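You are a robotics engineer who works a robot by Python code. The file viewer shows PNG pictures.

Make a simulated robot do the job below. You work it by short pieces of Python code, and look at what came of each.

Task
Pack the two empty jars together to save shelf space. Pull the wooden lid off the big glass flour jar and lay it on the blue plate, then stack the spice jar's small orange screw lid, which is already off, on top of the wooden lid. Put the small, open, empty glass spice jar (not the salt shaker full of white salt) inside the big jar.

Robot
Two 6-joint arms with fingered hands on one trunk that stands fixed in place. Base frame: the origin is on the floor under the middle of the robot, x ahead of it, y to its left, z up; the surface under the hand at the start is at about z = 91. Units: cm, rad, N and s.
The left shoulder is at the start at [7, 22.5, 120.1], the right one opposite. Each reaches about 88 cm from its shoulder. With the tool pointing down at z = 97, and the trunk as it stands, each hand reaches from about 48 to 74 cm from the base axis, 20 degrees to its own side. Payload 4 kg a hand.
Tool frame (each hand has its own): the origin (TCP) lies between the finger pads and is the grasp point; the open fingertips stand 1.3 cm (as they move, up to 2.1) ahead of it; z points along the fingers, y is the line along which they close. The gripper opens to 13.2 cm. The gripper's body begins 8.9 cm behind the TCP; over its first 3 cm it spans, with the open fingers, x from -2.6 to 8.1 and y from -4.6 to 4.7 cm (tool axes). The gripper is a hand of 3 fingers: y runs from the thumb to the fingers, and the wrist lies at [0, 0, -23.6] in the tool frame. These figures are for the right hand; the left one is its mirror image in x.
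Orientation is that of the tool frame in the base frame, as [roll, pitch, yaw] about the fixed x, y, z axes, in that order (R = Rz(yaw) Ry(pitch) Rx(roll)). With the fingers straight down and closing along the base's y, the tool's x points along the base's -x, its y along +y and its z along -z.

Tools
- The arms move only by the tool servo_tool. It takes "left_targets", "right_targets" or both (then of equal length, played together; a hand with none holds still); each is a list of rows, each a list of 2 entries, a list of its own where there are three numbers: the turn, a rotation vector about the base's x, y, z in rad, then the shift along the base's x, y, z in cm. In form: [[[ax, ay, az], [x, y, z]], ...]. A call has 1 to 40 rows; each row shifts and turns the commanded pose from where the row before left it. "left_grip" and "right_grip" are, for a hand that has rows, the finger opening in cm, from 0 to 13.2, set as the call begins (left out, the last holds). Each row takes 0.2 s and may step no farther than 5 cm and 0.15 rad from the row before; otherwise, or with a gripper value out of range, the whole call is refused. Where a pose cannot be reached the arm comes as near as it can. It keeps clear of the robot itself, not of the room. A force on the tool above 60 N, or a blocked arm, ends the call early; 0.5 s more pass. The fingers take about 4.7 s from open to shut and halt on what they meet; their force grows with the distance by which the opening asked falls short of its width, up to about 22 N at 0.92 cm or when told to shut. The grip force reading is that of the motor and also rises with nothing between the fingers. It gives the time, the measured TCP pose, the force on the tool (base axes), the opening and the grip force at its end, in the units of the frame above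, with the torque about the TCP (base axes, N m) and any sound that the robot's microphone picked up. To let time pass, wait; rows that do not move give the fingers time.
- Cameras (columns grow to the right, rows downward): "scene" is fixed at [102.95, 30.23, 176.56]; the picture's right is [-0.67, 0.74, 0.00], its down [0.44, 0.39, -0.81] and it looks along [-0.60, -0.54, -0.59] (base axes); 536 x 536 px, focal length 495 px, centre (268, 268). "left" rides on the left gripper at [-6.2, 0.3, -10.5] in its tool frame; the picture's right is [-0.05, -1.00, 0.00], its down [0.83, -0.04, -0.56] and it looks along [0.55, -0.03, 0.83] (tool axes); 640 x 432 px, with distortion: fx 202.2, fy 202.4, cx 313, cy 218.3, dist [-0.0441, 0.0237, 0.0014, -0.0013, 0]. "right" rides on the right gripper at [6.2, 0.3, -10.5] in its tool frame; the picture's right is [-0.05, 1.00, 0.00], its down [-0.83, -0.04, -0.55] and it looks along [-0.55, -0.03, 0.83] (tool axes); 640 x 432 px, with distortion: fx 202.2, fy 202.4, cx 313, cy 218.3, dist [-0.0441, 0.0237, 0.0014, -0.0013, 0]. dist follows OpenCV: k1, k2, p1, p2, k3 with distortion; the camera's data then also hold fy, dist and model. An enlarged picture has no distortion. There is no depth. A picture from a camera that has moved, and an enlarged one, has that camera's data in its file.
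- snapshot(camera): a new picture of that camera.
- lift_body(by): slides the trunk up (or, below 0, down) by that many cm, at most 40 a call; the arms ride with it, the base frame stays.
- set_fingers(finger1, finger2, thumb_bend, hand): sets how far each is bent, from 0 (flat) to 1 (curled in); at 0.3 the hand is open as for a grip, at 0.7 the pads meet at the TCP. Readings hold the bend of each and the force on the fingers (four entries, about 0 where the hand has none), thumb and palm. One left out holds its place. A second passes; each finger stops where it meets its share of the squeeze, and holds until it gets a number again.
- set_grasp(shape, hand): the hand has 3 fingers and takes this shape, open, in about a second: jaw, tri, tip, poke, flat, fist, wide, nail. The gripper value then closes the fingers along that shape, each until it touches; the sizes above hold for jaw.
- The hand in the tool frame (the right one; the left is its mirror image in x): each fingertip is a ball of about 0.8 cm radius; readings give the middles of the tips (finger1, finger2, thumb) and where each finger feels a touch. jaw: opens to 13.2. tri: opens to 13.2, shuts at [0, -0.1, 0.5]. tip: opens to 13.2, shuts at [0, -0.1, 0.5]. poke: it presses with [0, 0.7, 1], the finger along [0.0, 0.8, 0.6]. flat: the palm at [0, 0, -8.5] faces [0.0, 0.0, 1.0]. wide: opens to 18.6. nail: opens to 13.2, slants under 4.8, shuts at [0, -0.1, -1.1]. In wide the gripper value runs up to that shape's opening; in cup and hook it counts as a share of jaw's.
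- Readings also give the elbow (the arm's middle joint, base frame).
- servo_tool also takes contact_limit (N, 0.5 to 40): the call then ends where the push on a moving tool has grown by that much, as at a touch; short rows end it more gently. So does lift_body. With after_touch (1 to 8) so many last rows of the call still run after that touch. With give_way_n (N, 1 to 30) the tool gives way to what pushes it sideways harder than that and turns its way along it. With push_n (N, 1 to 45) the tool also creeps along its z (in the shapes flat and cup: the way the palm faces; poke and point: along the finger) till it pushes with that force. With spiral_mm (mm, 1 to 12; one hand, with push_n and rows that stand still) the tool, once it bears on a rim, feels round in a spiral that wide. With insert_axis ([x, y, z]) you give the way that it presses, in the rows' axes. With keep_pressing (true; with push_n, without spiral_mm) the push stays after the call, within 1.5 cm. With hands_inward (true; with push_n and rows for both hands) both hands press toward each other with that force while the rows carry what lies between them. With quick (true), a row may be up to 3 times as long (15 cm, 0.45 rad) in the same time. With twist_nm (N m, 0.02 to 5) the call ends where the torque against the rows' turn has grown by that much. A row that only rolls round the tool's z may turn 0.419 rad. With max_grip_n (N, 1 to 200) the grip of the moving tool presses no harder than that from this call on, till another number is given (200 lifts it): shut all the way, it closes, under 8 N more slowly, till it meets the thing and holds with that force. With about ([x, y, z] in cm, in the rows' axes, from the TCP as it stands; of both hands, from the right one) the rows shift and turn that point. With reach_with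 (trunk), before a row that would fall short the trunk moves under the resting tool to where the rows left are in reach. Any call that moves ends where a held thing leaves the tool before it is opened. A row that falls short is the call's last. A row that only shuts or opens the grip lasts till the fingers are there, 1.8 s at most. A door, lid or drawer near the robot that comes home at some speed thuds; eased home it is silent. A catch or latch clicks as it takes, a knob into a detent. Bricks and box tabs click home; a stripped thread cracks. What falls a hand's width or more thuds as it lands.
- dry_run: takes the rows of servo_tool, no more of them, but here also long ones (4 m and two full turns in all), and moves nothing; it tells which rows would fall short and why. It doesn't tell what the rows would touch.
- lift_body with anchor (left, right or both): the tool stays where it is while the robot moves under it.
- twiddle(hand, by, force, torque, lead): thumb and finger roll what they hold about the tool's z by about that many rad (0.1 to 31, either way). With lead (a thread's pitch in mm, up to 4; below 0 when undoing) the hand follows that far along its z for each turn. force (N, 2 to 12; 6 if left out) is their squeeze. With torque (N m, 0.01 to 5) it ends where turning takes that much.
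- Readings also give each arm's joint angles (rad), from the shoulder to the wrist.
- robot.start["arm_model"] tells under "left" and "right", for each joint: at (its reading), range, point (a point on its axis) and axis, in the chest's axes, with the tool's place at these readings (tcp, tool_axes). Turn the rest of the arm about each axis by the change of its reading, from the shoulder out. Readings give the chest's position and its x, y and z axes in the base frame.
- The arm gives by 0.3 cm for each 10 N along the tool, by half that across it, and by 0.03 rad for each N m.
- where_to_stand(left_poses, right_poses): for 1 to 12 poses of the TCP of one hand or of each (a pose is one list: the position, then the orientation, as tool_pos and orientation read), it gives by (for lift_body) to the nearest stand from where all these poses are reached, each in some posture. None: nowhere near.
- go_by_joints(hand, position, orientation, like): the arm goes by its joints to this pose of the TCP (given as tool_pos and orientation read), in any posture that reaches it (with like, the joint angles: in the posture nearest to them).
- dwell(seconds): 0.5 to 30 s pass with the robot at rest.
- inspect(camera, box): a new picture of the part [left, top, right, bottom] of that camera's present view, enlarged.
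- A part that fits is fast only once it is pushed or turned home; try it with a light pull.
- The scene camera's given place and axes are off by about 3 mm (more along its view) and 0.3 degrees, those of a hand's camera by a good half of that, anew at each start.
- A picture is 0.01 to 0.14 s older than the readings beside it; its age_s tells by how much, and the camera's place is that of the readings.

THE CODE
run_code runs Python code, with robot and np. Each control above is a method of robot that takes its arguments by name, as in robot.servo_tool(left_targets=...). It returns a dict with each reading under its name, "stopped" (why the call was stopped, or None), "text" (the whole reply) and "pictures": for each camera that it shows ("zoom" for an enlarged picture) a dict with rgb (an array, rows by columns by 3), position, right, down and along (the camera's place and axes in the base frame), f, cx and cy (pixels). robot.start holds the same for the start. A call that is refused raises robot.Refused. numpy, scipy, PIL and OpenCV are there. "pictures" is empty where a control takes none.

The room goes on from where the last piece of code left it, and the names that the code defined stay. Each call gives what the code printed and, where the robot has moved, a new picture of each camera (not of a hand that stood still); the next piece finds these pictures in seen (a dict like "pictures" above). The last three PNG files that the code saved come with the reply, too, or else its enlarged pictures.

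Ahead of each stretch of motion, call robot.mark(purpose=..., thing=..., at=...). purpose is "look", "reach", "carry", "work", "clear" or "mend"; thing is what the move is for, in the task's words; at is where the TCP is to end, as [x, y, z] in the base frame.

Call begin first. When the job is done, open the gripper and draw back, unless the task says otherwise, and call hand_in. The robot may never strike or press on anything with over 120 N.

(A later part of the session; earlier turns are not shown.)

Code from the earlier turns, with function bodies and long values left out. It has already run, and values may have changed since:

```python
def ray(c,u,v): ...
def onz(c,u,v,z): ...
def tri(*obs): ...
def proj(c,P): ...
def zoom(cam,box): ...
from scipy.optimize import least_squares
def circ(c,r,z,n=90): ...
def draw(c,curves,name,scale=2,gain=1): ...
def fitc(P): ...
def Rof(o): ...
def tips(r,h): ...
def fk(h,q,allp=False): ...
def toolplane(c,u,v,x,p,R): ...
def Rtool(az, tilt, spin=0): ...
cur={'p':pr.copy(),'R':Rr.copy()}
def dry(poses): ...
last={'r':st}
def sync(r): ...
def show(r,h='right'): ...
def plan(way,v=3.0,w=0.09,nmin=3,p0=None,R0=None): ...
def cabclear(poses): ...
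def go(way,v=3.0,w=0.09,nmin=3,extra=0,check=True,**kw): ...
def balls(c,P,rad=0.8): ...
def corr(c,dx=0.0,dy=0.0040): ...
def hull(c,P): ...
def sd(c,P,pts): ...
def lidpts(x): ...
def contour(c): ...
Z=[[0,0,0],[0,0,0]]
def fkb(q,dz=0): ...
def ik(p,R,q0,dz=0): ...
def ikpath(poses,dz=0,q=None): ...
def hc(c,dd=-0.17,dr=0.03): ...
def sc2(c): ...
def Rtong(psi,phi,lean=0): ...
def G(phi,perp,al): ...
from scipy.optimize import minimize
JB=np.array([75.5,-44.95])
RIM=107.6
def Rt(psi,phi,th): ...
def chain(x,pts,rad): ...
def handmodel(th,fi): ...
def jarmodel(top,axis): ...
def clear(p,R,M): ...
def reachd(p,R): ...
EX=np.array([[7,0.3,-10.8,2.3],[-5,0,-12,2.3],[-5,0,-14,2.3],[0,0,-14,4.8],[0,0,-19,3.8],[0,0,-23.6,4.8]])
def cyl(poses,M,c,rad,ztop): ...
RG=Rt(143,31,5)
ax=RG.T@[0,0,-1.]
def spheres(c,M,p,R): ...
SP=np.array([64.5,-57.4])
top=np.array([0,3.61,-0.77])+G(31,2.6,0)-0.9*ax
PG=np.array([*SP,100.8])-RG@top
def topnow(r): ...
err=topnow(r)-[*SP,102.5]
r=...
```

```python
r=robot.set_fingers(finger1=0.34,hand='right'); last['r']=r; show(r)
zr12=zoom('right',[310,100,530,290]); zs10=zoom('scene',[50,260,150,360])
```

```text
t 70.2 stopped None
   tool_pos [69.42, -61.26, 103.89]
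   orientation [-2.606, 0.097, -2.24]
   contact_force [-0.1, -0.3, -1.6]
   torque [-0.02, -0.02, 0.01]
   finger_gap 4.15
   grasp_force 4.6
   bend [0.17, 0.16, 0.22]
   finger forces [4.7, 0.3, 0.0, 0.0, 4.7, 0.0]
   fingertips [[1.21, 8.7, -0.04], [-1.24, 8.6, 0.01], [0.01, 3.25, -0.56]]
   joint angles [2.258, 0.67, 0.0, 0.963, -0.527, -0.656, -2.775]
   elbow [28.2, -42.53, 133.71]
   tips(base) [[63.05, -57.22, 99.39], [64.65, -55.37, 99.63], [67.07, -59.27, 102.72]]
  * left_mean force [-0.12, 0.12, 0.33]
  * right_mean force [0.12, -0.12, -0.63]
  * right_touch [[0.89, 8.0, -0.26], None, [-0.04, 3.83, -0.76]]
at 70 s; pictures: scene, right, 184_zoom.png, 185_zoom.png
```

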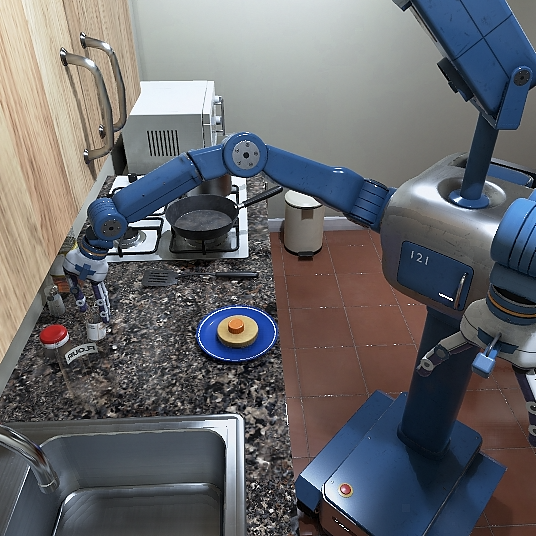

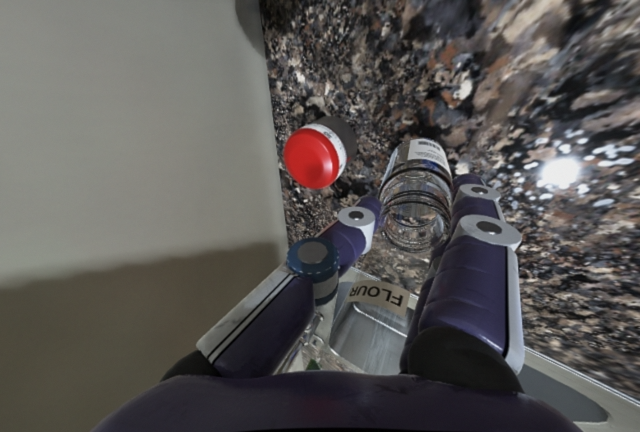

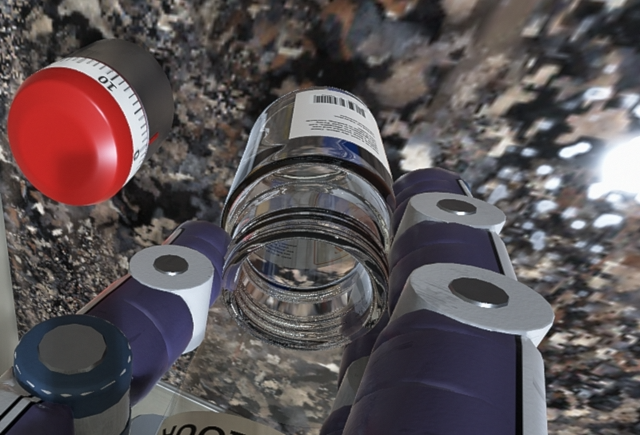

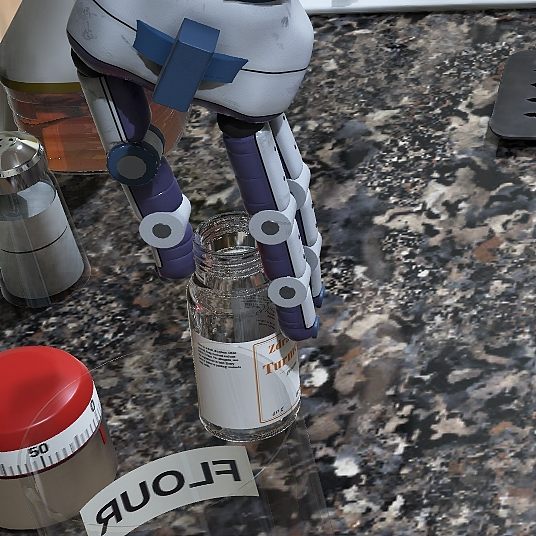

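```python
r=robot.servo_tool(right_targets=[Z]*4); last['r']=r; show(r)
zr13=zoom('right',[310,100,530,290]); zs11=zoom('scene',[50,260,150,360])
```

```text
t 71.7 stopped None
   tool_pos [69.43, -61.34, 104.01]
   orientation [-2.606, 0.097, -2.24]
   contact_force [0.1, 0.6, -1.0]
   torque [-0.03, -0.05, 0.0]
   finger_gap 4.15
   grasp_force 4.9
   bend [0.17, 0.16, 0.23]
   finger forces [4.9, 0.0, 0.1, 0.0, 4.6, 0.1]
   fingertips [[1.21, 8.7, -0.04], [-1.18, 8.82, -0.12], [0.01, 3.25, -0.56]]
   joint angles [2.262, 0.67, 0.0, 0.963, -0.529, -0.66, -2.775]
   elbow [28.51, -42.54, 133.92]
   tips(base) [[63.06, -57.3, 99.51], [64.43, -55.34, 99.75], [67.08, -59.35, 102.84]]
  * left_mean force [0.23, -0.04, -0.04]
  * right_mean force [-0.37, -0.15, -0.99]
  * right_touch [[0.95, 8.02, -0.22], None, [-0.03, 3.93, -0.85]]
  * right joints allow a turn about the tool's z of [5.76, -0.175]
at 72 s; pictures: scene, 188_zoom.png, 189_zoom.png
```

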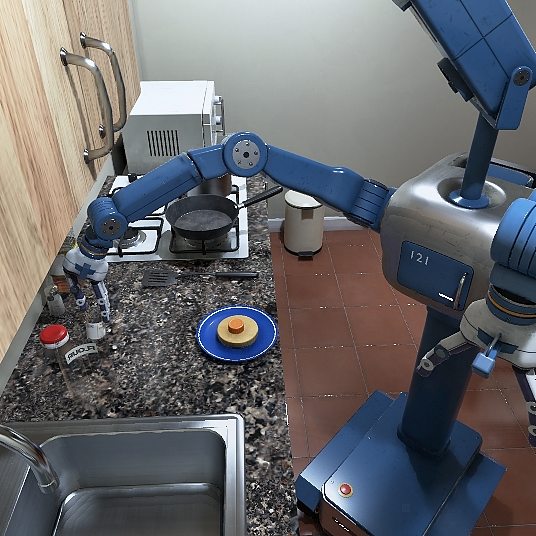

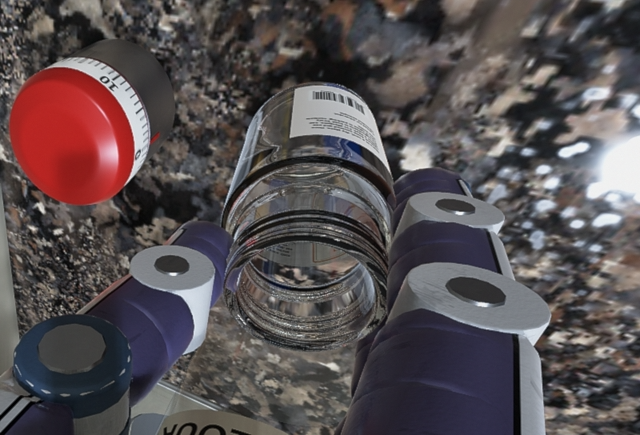

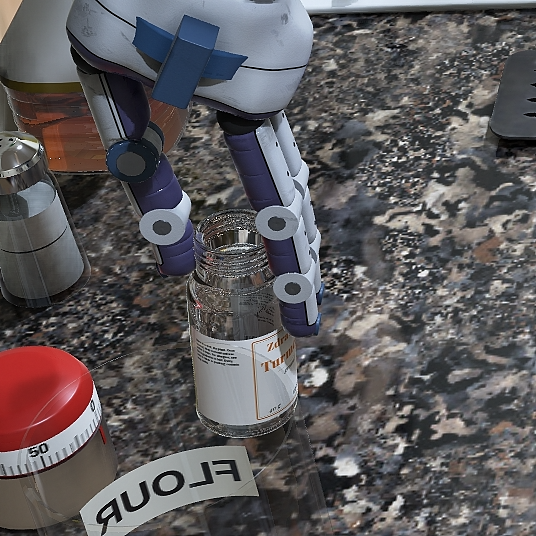

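```python
def circ3(c,axis,rad,n_=90):
    u=np.cross(axis,[1,0,0.1]);u/=np.linalg.norm(u);v=np.cross(axis,u);a=np.linspace(0,2*np.pi,n_)[:,None];return c+rad*(np.cos(a)*u+np.sin(a)*v)
r=last['r']; pm=np.array(r['right_tool_pos']); Rm=Rof(r['right_orientation'])
def jarw(x):
    a=np.array([x[3],x[4],-1]);a/=np.linalg.norm(a); return np.array(x[:3]),a
def jres(x):
    T,a=jarw(x); neck=np.vstack([circ3(T+a*0.1,a,1.62),circ3(T+a*1.5,a,1.65)]); body=np.vstack([circ3(T+a*3,a,2.12),circ3(T+a*9.65,a,2.1)])
    c1,c2=hc(zr13),sc2(zs11)
    return np.r_[sd(c1,neck,[(305,349),(250,335),(360,335),(225,290)])/55,sd(c1,body,[(325,82),(283,89),(362,97),(240,153),(383,150),(224,205)])/33,
                 sd(c2,neck,[(230,209),(202,219),(194,240)])/24,sd(c2,body,[(243,438),(205,426),(283,425),(188,310),(193,390),(297,390),(296,350)])/23]
s=least_squares(jres,[65,-57.7,103.7,0.1,-0.1],diff_step=None,x_scale=[1,1,1,.1,.1]); T,a=jarw(s.x); print(s.x,np.abs(s.fun).max())
jtop=Rm.T@(T-pm); jax=Rm.T@a; print(jtop,jax,np.degrees(np.arctan2(jax[1],jax[2])),np.degrees(np.arcsin(jax[0])))
for c,nm in ((hc(zr13),'a.png'),(sc2(zs11),'b.png')):
    draw(c,[circ3(T,a,1.62),circ3(T+3*a,a,2.1),circ3(T+9.8*a,a,2.1),circ(JB,4.92,RIM)],nm)
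HM=handmodel([(-2.6,-8.8),(0.2,-4.95),(2.1,-2.25),(3.25,-0.5)],[(2.7,-8.85),(6.2,-5.35),(8.0,-2.7),(9.6,-0.6)])
M=np.vstack([HM,jarmodel(jtop,jax)])
def pose(x,zt=101.5,psi=144):
    R=Rt(psi,x[2],x[3]); return np.array([JB[0]+x[0],JB[1]+x[1],zt])-R@jtop,R
for lim in (64.4,65.2):
  for th in (3,6,9):
    for phi in (32,33.5,35):
        f=lambda x:-clear(*pose([*x,phi,th]),M).min()+5*max(0,reachd(*pose([*x,phi,th]))-lim)
        s=minimize(f,[0.1,0.1],method='Nelder-Mead',options=dict(initial_simplex=[[0,0],[.5,0],[0,.5]])); P=pose([*s.x,phi,th]); c=clear(*P,M)
        print(lim,th,phi,s.x,round(c.min(),2),round(reachd(*P),2),np.array([c[:27].min(),c[27:54].min(),c[54:81].min(),c[81:129].min(),c[129:].min()]),'tilt',round(np.degrees(np.arccos(-(P[1]@jax)[2])),1))
```

```text
[ 65.05 -58.03 103.62   0.14  -0.04] 0.1355341079834182
[ 0.16  4.91 -2.47] [0.04 0.39 0.92] 22.979664767781767 2.437867497188932
64.4 3 32 [-0.65  0.47] -0.29 64.4 [ 1.39 -0.1  -0.29 -0.29  1.79] tilt 9.0
64.4 3 33.5 [-0.12  0.46] -0.01 64.4 [ 1.14  0.36  0.06 -0.01  1.06] tilt 10.5
64.4 3 35 [0.31 0.16] 0.21 64.4 [0.77 0.83 0.5  0.21 0.33] tilt 12.0
64.4 6 32 [-0.3   0.42] -0.18 64.4 [ 1.07  0.22 -0.18 -0.18  1.24] tilt 9.7
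64.4 6 33.5 [0.24 0.44] 0.08 64.4 [0.85 0.68 0.08 0.08 0.52] tilt 11.1
64.4 6 35 [0.46 0.55] 0.11 64.08 [0.88 0.8  0.11 0.11 0.11] tilt 12.5
64.4 9 32 [0.05 0.42] -0.16 64.4 [ 0.76  0.53 -0.16 -0.16  0.56] tilt 11.1
64.4 9 33.5 [0.43 0.16] 0.03 64.34 [0.49 0.93 0.27 0.03 0.03] tilt 12.3
64.4 9 35 [0.41 0.17] -0.13 63.82 [ 0.67  0.87  0.33 -0.13 -0.13] tilt 13.6
65.2 3 32 [0.09 0.13] 0.35 65.2 [0.62 0.7  0.35 0.35 0.99] tilt 9.0
65.2 3 33.5 [0.39 0.08] 0.46 65.0 [0.51 0.97 0.59 0.46 0.46] tilt 10.5
65.2 3 35 [0.36 0.11] 0.26 64.46 [0.7  0.89 0.57 0.26 0.26] tilt 12.0
65.2 6 32 [0.37 0.1 ] 0.36 65.13 [0.36 0.95 0.36 0.36 0.55] tilt 9.7
65.2 6 33.5 [0.45 0.29] 0.28 64.65 [0.59 0.93 0.28 0.28 0.28] tilt 11.1
65.2 6 35 [0.46 0.55] 0.11 64.08 [0.88 0.8  0.11 0.11 0.11] tilt 12.5
65.2 9 32 [0.45 0.15] 0.2 64.87 [0.29 0.99 0.21 0.2  0.2 ] tilt 11.1
65.2 9 33.5 [0.43 0.16] 0.03 64.34 [0.49 0.93 0.27 0.03 0.03] tilt 12.3
65.2 9 35 [0.41 0.17] -0.13 63.82 [ 0.67  0.87  0.33 -0.13 -0.13] tilt 13.6
at 72 s; pictures: a.png, b.png
```

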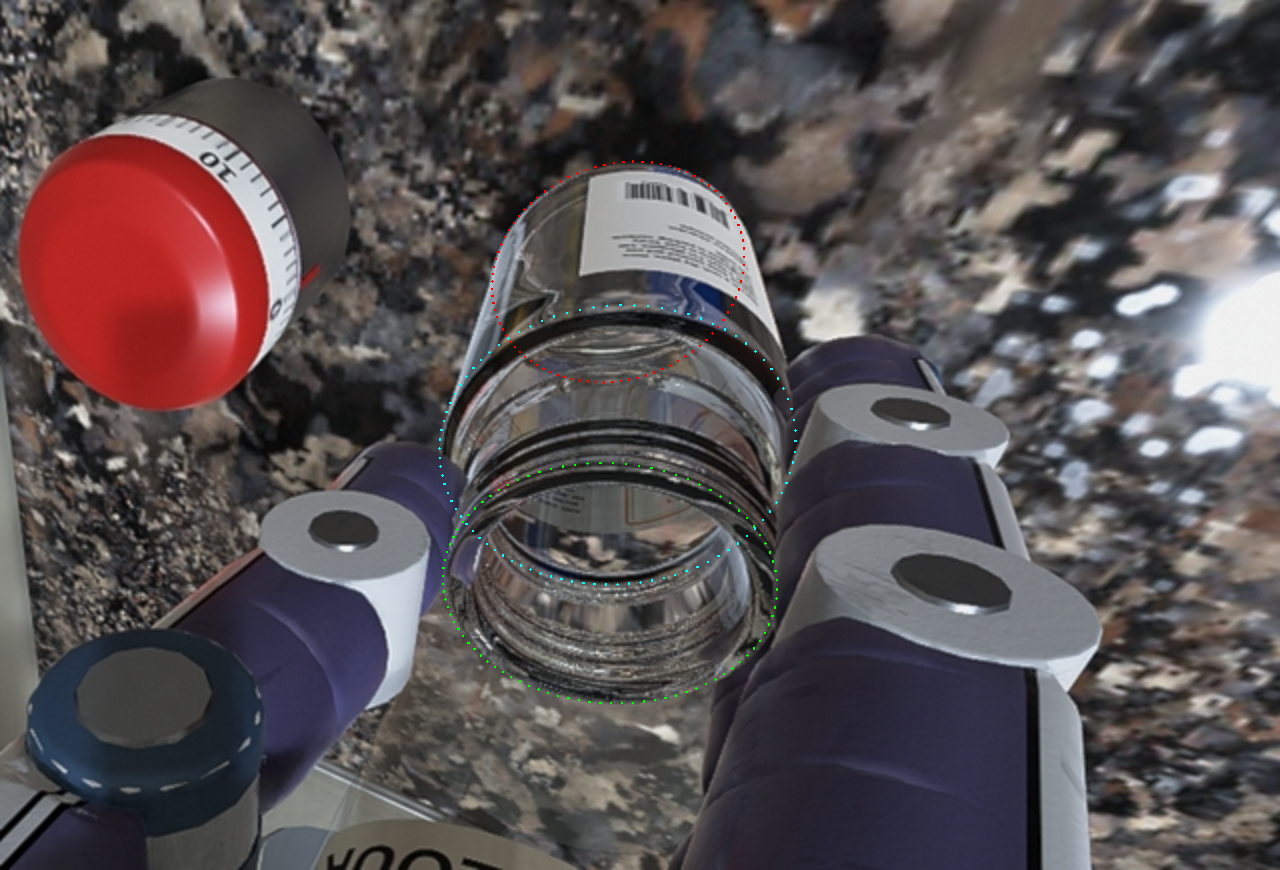

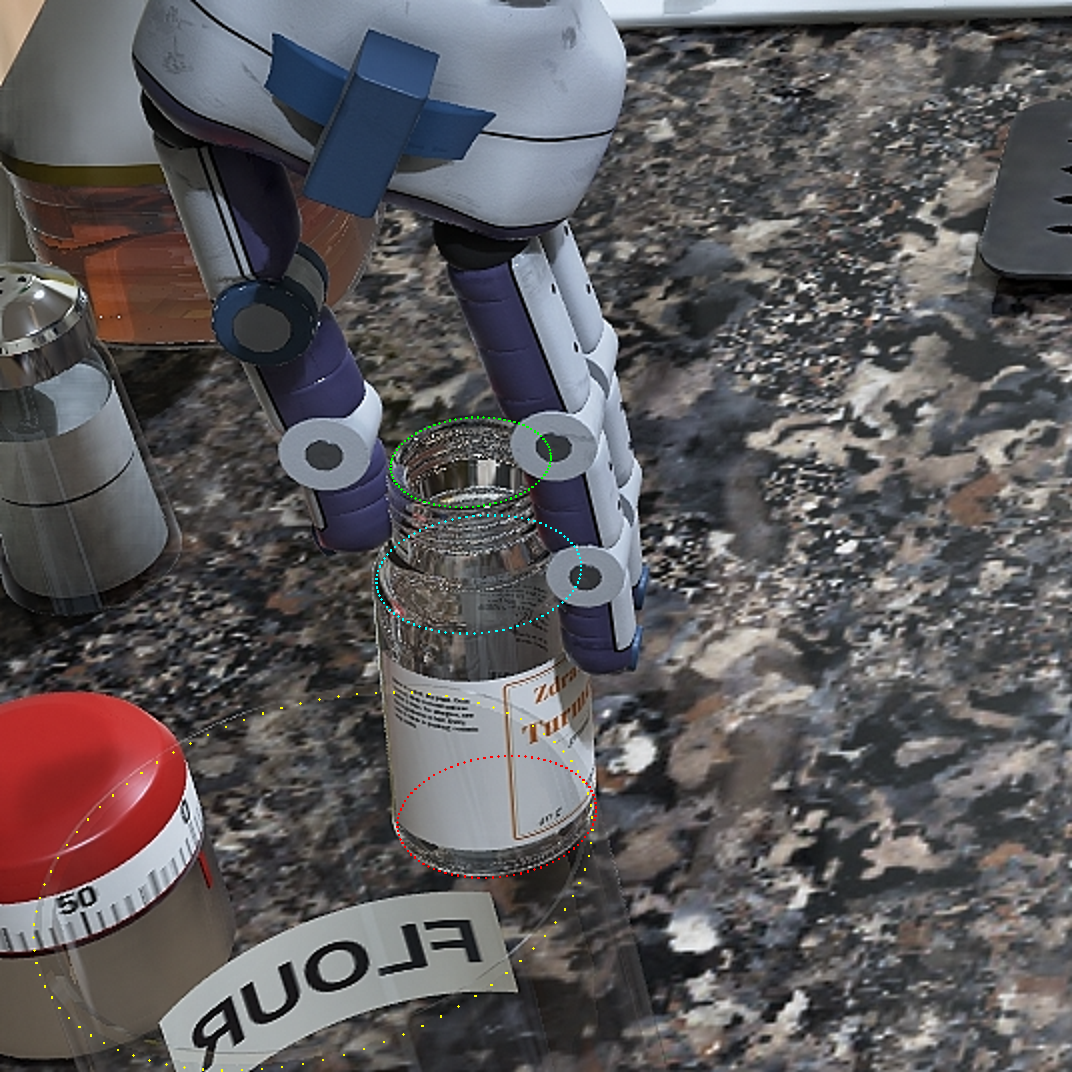

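```python
jbot=jtop+9.8*jax
def byb(b,psi,phi,th): R=Rt(psi,phi,th); return (np.array(b)-R@jbot,R)
way=[byb([67.0,-57.2,103],141,38,4),byb([69.6,-53.2,109.3],142,44,3),byb([75.7,-45.1,109.4],144,44,3)]
rows,poses=plan(way,2.2); MM=np.vstack([M,EX])
c2=cyl(poses,MM,JB,4.95,RIM); print(c2,cabclear(poses)); Q=ikpath(poses); print(Q.min(0),Q.max(0))
if c2.min()>0.8:
    r=go(way,v=2.2,extra=2)
    if r: zr14=zoom('right',[290,70,550,290]); zs12=zoom('scene',[30,250,160,380])
```

```text
[8.65 9.22 8.95 8.55 8.08 7.5  6.5  5.21 4.02 2.67 1.55 1.09 1.04 1.05
 1.05] [19.57 18.06 16.27 14.6  13.03 11.51  9.85  8.4   7.55  7.44  7.42  7.42
  7.41  7.41  7.41]
[ 2.29  0.29  0.    1.   -0.95 -0.69 -2.71  0.  ] [ 2.61  0.67  0.    1.22 -0.6  -0.65 -2.33  0.  ]
rows 15 cupboard 7.4 aim [ 77.11 -46.12 120.19] [-2.374, 0.052, -2.199]
t 75.5 stopped None
   tool_pos [77.06, -45.92, 119.91]
   orientation [-2.38, 0.058, -2.188]
   contact_force [0.1, -0.8, -0.5]
   torque [-0.01, -0.02, 0.0]
   finger_gap 4.15
   grasp_force 4.8
   bend [0.17, 0.16, 0.23]
   finger forces [4.9, 0.0, 0.0, 0.0, 4.5, 0.1]
   fingertips [[1.21, 8.7, -0.04], [-1.18, 8.82, -0.12], [0.01, 3.25, -0.56]]
   joint angles [2.429, 0.293, 0.0, 1.033, -0.663, -0.689, -2.41]
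   elbow [29.39, -31.87, 141.68]
   tips(base) [[71.4, -42.96, 113.88], [72.67, -40.93, 113.99], [74.88, -44.26, 118.08]]
  * left_mean force [-0.31, -0.04, -0.04]
  * right_mean force [0.03, -0.02, -0.63]
  * right_touch [[0.87, 7.95, -0.29], None, [0.03, 3.91, -0.75]]
  * right joints allow a turn about the tool's z of [5.411, -0.524]
at 75 s; pictures: scene, right, 193_zoom.png, 194_zoom.png
```

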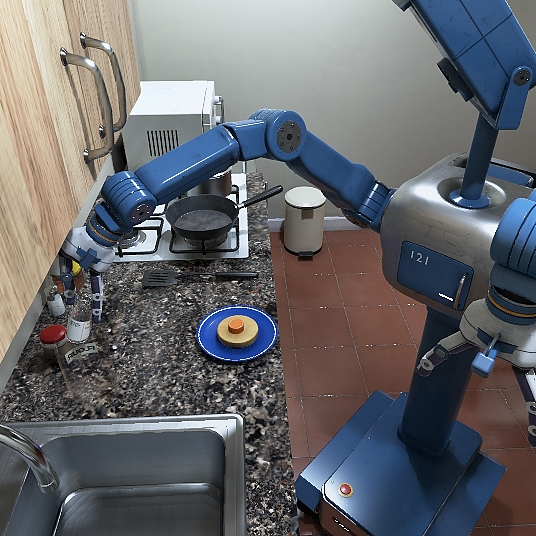

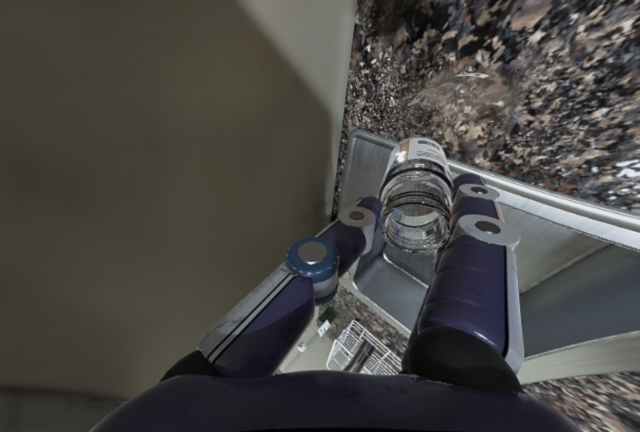

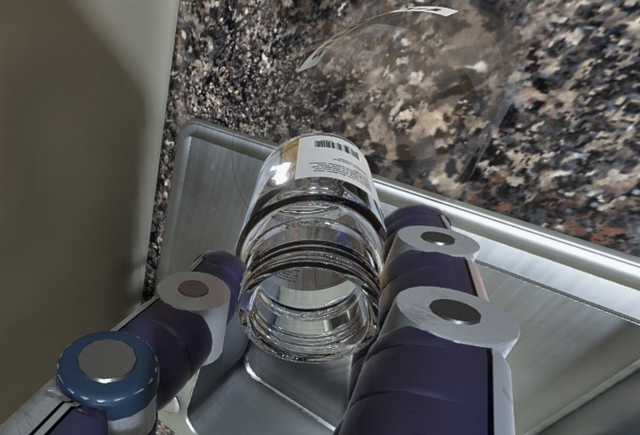

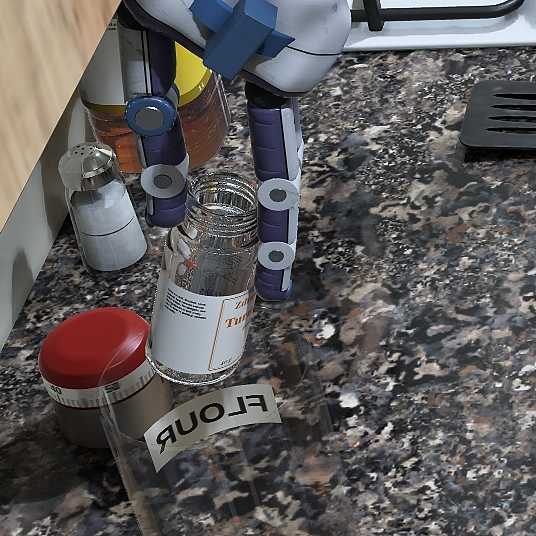

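```python
def overlay(cr,cs,g=1.3):
    r=last['r']; pm=np.array(r['right_tool_pos']); Rm=Rof(r['right_orientation']); T=pm+Rm@jtop; a=Rm@jax
    for c,nm in ((hc(cr),'a.png'),(sc2(cs),'b.png')):
        draw(c,[circ3(T,a,1.62),circ(JB,4.92,RIM,50),circ3(T+9.8*a,a,2.1),circ(JB,4.92,91,50)],nm,gain=g)
    c=clear(pm,Rm,M); print('top',T,'bottom',T+9.8*a,'clear',np.array([c[:27].min(),c[27:54].min(),c[54:81].min(),c[81:129].min(),c[129:].min()]))
zr14=zoom('right',[330,50,580,260]); overlay(zr14,zs12)
HG=handmodel([(-2.6,-8.8),(0.2,-4.95),(2.1,-2.25),(3.25,-0.5)],[(2.7,-8.85),(6.0,-5.25),(7.6,-2.45),(8.8,-0.1)])
MG=np.vstack([HG,jarmodel(jtop,jax)])
def parts(P,M_): c=clear(*P,M_); return np.array([c[:27].min(),c[27:54].min(),c[54:81].min(),c[81:129].min(),c[129:].min()])
keys=[]
for zt,phi in ((115,40.5),(112,38.5),(109,37),(106,36),(103.5,35.3),(101.5,35)):
    f=lambda x:-clear(*pose([*x,phi,3],zt),MG).min()+5*max(0,reachd(*pose([*x,phi,3],zt))-64.38)
    s=minimize(f,[0.1,0.1],method='Nelder-Mead',options=dict(initial_simplex=[[0,0],[.5,0],[0,.5]])); P=pose([*s.x,phi,3],zt); keys.append((zt,phi,s.x))
    print(zt,phi,s.x,round(reachd(*P),2),parts(P,MG),cabclear([P]))
```

```text
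top [ 72.73 -42.93 118.3 ] bottom [ 75.61 -44.83 109.13] clear [10.15  5.3   5.46 15.74  2.66]
115 40.5 [-2.06  1.42] 61.63 [ 7.38  2.28  2.37 12.52  2.15] [10.26]
112 38.5 [-1.    0.33] 62.99 [4.04 0.95 0.95 9.54 0.95] [12.93]
109 37 [-0.53  0.13] 63.53 [1.8  0.7  0.7  6.63 0.7 ] [15.69]
106 36 [-0.2   0.06] 63.86 [1.34 0.54 0.54 3.71 0.54] [18.54]
103.5 35.3 [-0.16  0.03] 63.96 [1.15 0.6  0.6  1.32 0.6 ] [20.94]
101.5 35 [0.3  0.18] 64.38 [0.8  1.02 0.67 0.19 0.35] [22.9]
at 75 s; pictures: a.png, b.png
```

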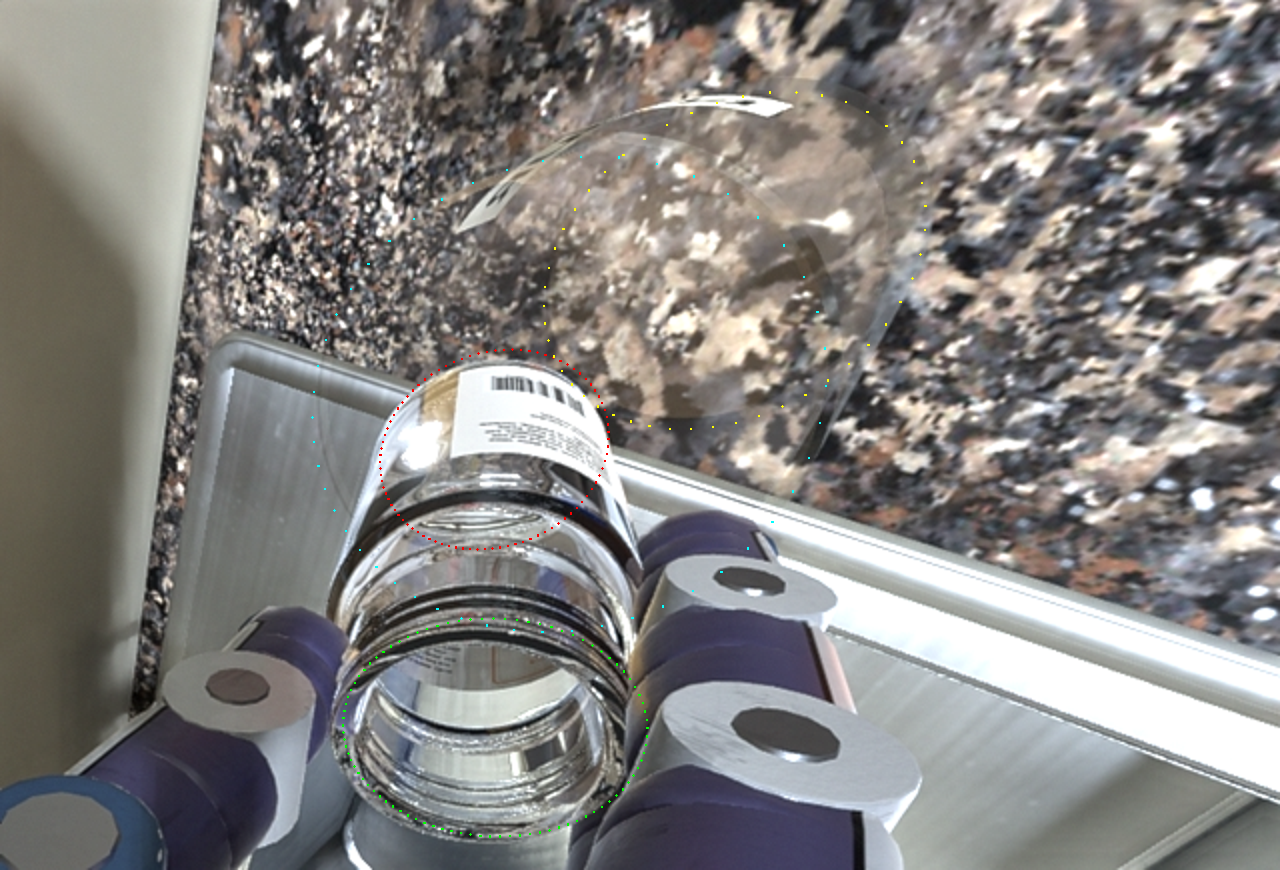

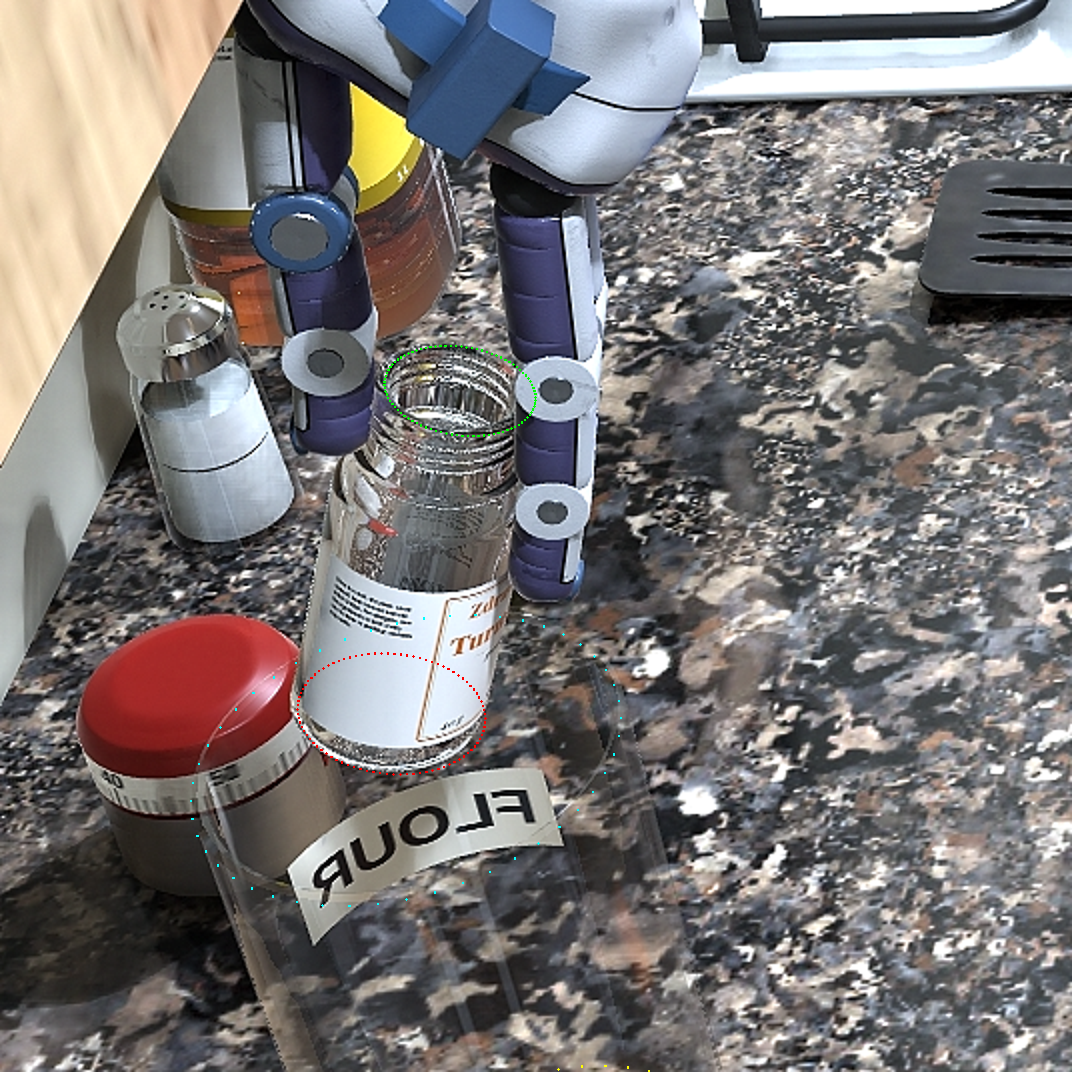

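```python
way=[pose([-1.4,0.8,39.5,3],115),pose([-0.6,0.15,37,3],112),pose([-0.25,0.0,35.8,3],109),pose([-0.1,-0.05,35,3],105.5)]
rows,poses=plan(way,1.0); print(np.array([parts(P,MG).min() for P in poses]),np.array([reachd(*P) for P in poses]))
r=go(way,v=1.0,contact_limit=3.0)
if r:
    zr14=zoom('right',[270,20,600,300]); zs12=zoom('scene',[30,290,160,420]); overlay(zr14,zs12)
```

```text
[2.85 2.46 1.94 1.64 1.43 1.21 0.99 0.82 0.72 0.65 0.6  0.57 0.56 0.55
 0.55 0.56] [60.88 61.31 61.82 62.28 62.71 63.12 63.52 63.83 64.01 64.14 64.22 64.25
 64.28 64.3  64.29 64.28]
rows 16 cupboard 7.6 aim [ 79.87 -48.11 106.3 ] [-2.531, 0.052, -2.199]
t 82.5 stopped None
   tool_pos [80.06, -48.15, 106.39]
   orientation [-2.545, 0.053, -2.191]
   contact_force [-0.2, -0.4, -1.0]
   torque [-0.02, -0.04, -0.01]
   finger_gap 4.13
   grasp_force 4.3
   bend [0.17, 0.16, 0.23]
   finger forces [4.7, 0.0, 0.1, 0.0, 4.4, 0.0]
   fingertips [[1.21, 8.7, -0.04], [-1.18, 8.82, -0.12], [0.01, 3.25, -0.56]]
   joint angles [2.042, 0.323, 0.0, 0.672, -0.374, -0.766, -2.644]
   elbow [35.91, -32.89, 131.32]
   tips(base) [[73.63, -44.73, 101.48], [74.9, -42.7, 101.6], [77.65, -46.35, 105.03]]
  * right_touch [[0.92, 7.94, -0.32], None, [-0.06, 4.0, -0.79]]
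  * right joints allow a turn about the tool's z of [5.76, -0.175]
top [ 75.55 -45.08 105.67] bottom [ 77.15 -46.11  96.06] clear [0.95 0.67 0.67 3.55 0.52]
at 83 s; pictures: scene, right, a.png, b.png
```

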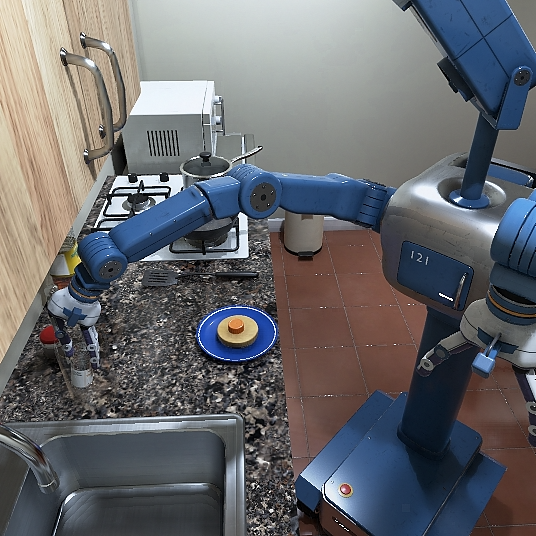

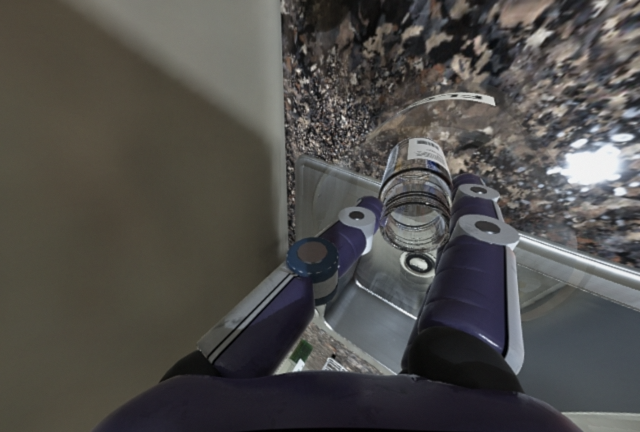

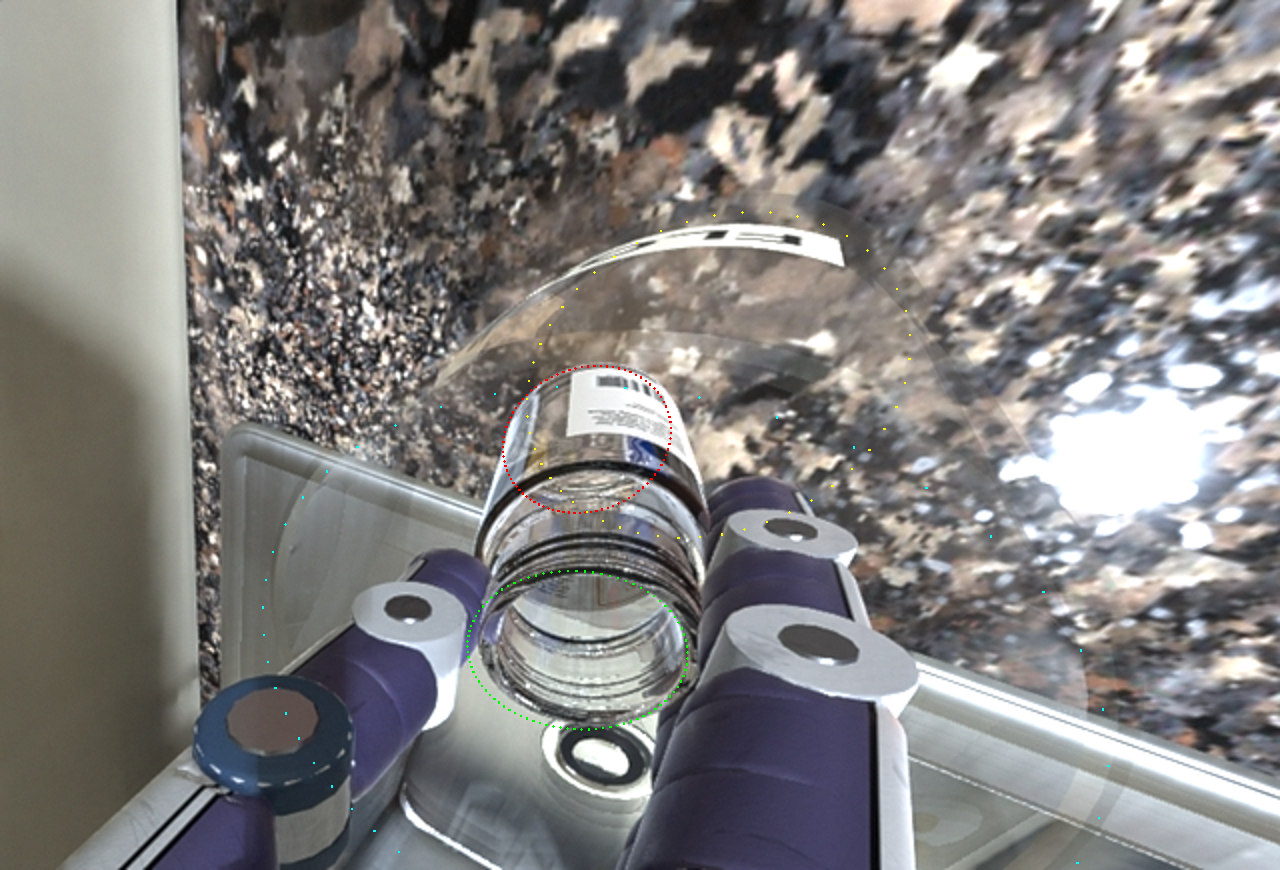

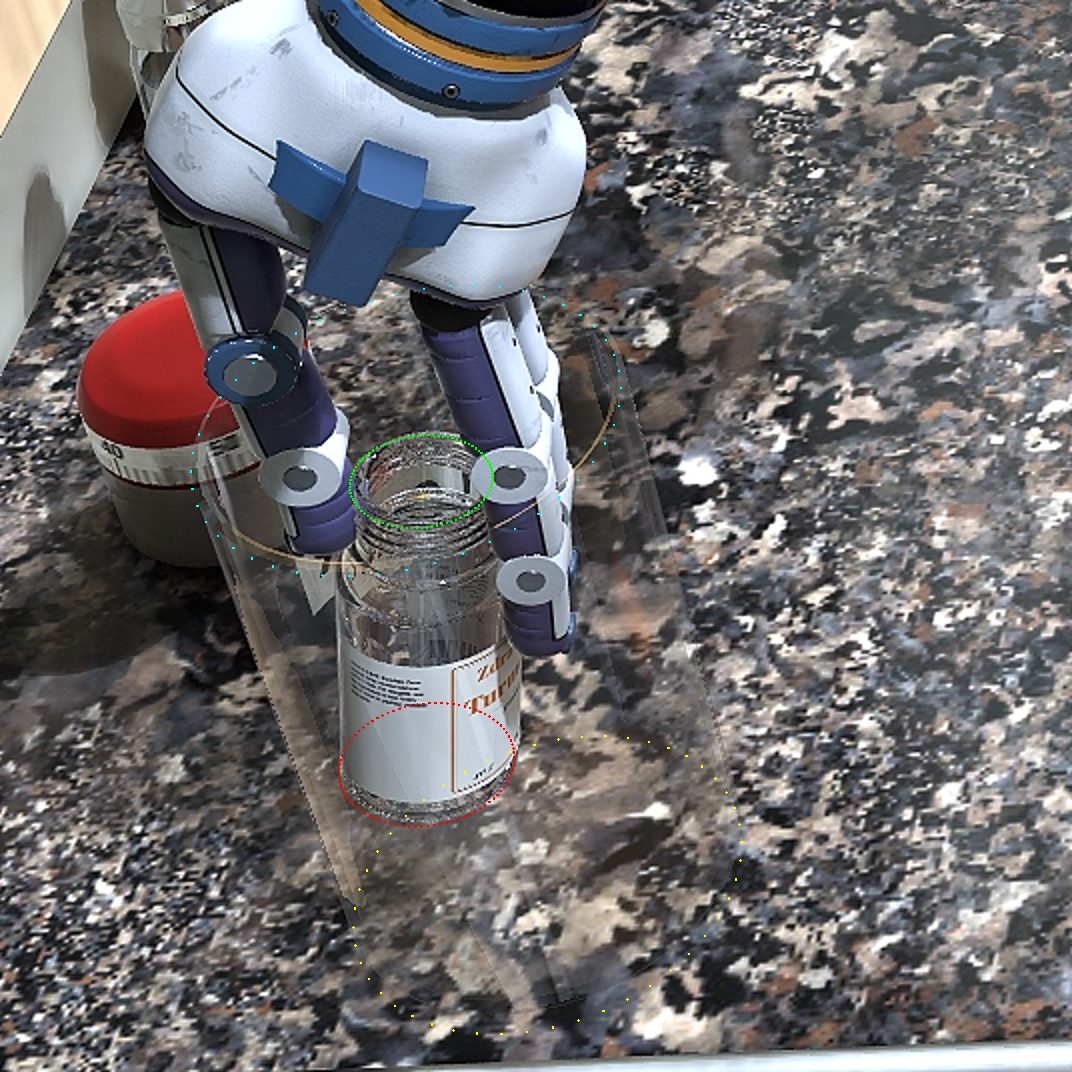

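```python
way=[pose([0.1,0.02,35,3],102.6),pose([0.15,0.02,35,3],100.8)]
r=go(way,v=0.35,contact_limit=2.0)
if r:
    zr14=zoom('right',[270,20,600,300]); zs12=zoom('scene',[30,295,160,425]); overlay(zr14,zs12)
```

```text
rows 15 cupboard 19.0 aim [ 80.12 -48.04 101.6 ] [-2.531, 0.052, -2.199]
t 85.9 stopped stopped in row 14 (right hand): the force on the tool changed by as much as was asked; the commanded pose now lies on the row's line, as far along as the tool got
   tool_pos [79.92, -47.84, 102.22]
   orientation [-2.542, 0.054, -2.186]
   contact_force [0.6, -0.4, 1.0]
   torque [0.02, 0.02, 0.0]
   finger_gap 4.09
   grasp_force 4.6
   bend [0.17, 0.16, 0.23]
   finger forces [4.5, 0.0, 0.0, 0.0, 4.9, 0.1]
   fingertips [[1.26, 8.64, -0.03], [-1.18, 8.82, -0.12], [0.01, 3.25, -0.56]]
   joint angles [1.991, 0.323, 0.0, 0.712, -0.382, -0.677, -2.616]
   elbow [36.19, -33.02, 130.04]
   tips(base) [[73.51, -44.53, 97.31], [74.75, -42.42, 97.41], [77.51, -46.06, 100.85]]
  * right_touch [[0.79, 7.97, -0.46], None, [-0.05, 3.87, -0.84]]
  * right joints allow a turn about the tool's z of [5.76, -0.175]
  * stopped in row 14 (right hand) the force on the tool changed by as much as was asked; the commanded pose now lies on the row's line, as far along as the tool got
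top [ 75.4  -44.79 101.48] bottom [ 77.04 -45.82  91.88] clear [ 1.04  0.45  0.34 -0.08  0.78]
at 86 s; pictures: scene, right, a.png, b.png
```

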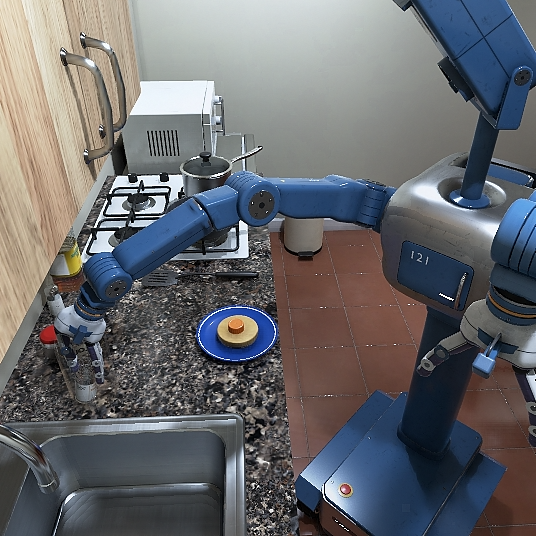

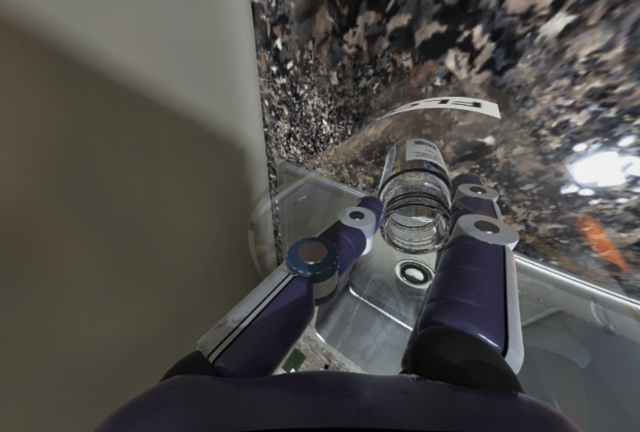

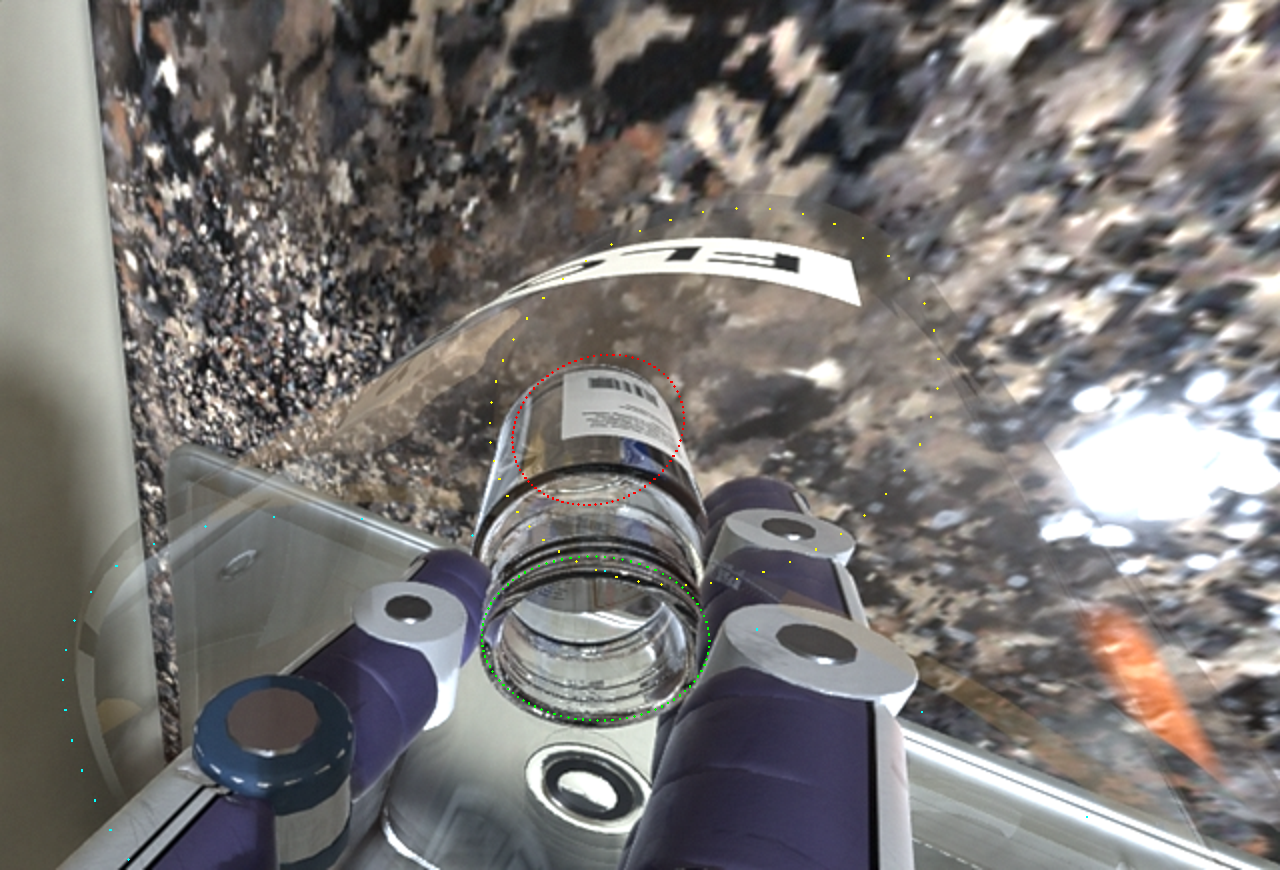

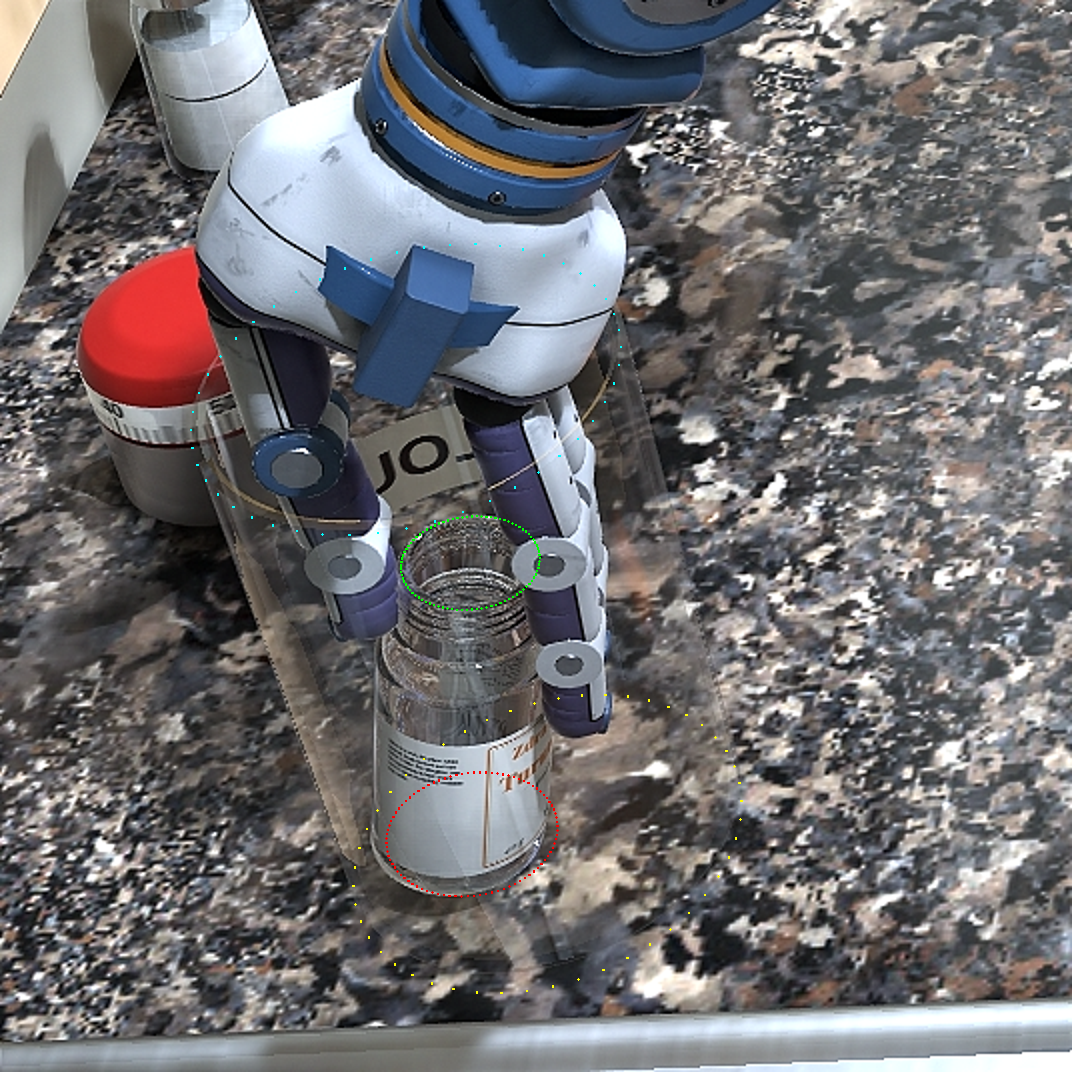

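```python
r=go([(cur['p']+[0.3,-0.3,0],cur['R'])],nmin=2,check=False)
robot.mark(purpose='clear',thing='small open glass spice jar',at=[77.0,-46.0,115.5])
r=robot.set_fingers(finger1=0.04,finger2=0.04,hand='right'); last['r']=r; show(r)
zr14=zoom('right',[270,20,600,300]); zs12=zoom('scene',[30,295,160,425]); overlay(zr14,zs12)
```

```text
rows 2 cupboard 22.8 aim [ 80.22 -48.14 102.22] [-2.542, 0.054, -2.186]
t 86.7 stopped None
   tool_pos [80.3, -48.14, 102.18]
   orientation [-2.559, 0.052, -2.191]
   contact_force [-0.7, -0.2, 1.2]
   torque [0.01, 0.07, 0.0]
   finger_gap 4.1
   grasp_force 4.7
   bend [0.17, 0.16, 0.23]
   finger forces [5.0, 0.0, 0.0, 0.0, 4.7, 0.0]
   fingertips [[1.26, 8.64, -0.03], [-1.18, 8.82, -0.12], [0.01, 3.25, -0.56]]
   joint angles [1.946, 0.321, 0.0, 0.618, -0.335, -0.737, -2.656]
   elbow [36.67, -32.47, 128.24]
   tips(base) [[73.83, -44.76, 97.39], [75.08, -42.66, 97.5], [77.87, -46.34, 100.86]]
  * right_touch [[0.87, 7.91, -0.46], None, [0.03, 3.95, -0.77]]
  * right joints allow a turn about the tool's z of [5.76, -0.175]
t 88.0 stopped None
   tool_pos [80.39, -48.15, 102.21]
   orientation [-2.554, 0.053, -2.189]
   contact_force [-0.7, 0.6, 0.3]
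   torque [-0.03, 0.02, -0.04]
   finger_gap 5.39
   grasp_force 0.1
   bend [0.03, 0.04, 0.24]
   finger forces [0.0, 0.1, 0.1, 0.0, 0.1, 0.1]
   fingertips [[1.27, 10.03, -0.98], [-1.24, 9.97, -0.98], [0.01, 3.25, -0.56]]
   joint angles [1.943, 0.321, 0.0, 0.611, -0.335, -0.737, -2.656]
   elbow [36.32, -32.71, 128.4]
   tips(base) [[72.56, -43.83, 97.4], [74.05, -41.81, 97.57], [77.97, -46.35, 100.88]]
  * left_mean force [-0.06, 0.02, 0.01]
  * right_mean force [-0.03, -0.04, 0.01]
top [ 75.87 -45.08 101.54] bottom [ 77.4  -46.06  91.91] clear [0.42 0.99 0.8  0.44 0.34]
at 88 s; pictures: scene, right, a.png, b.png
```

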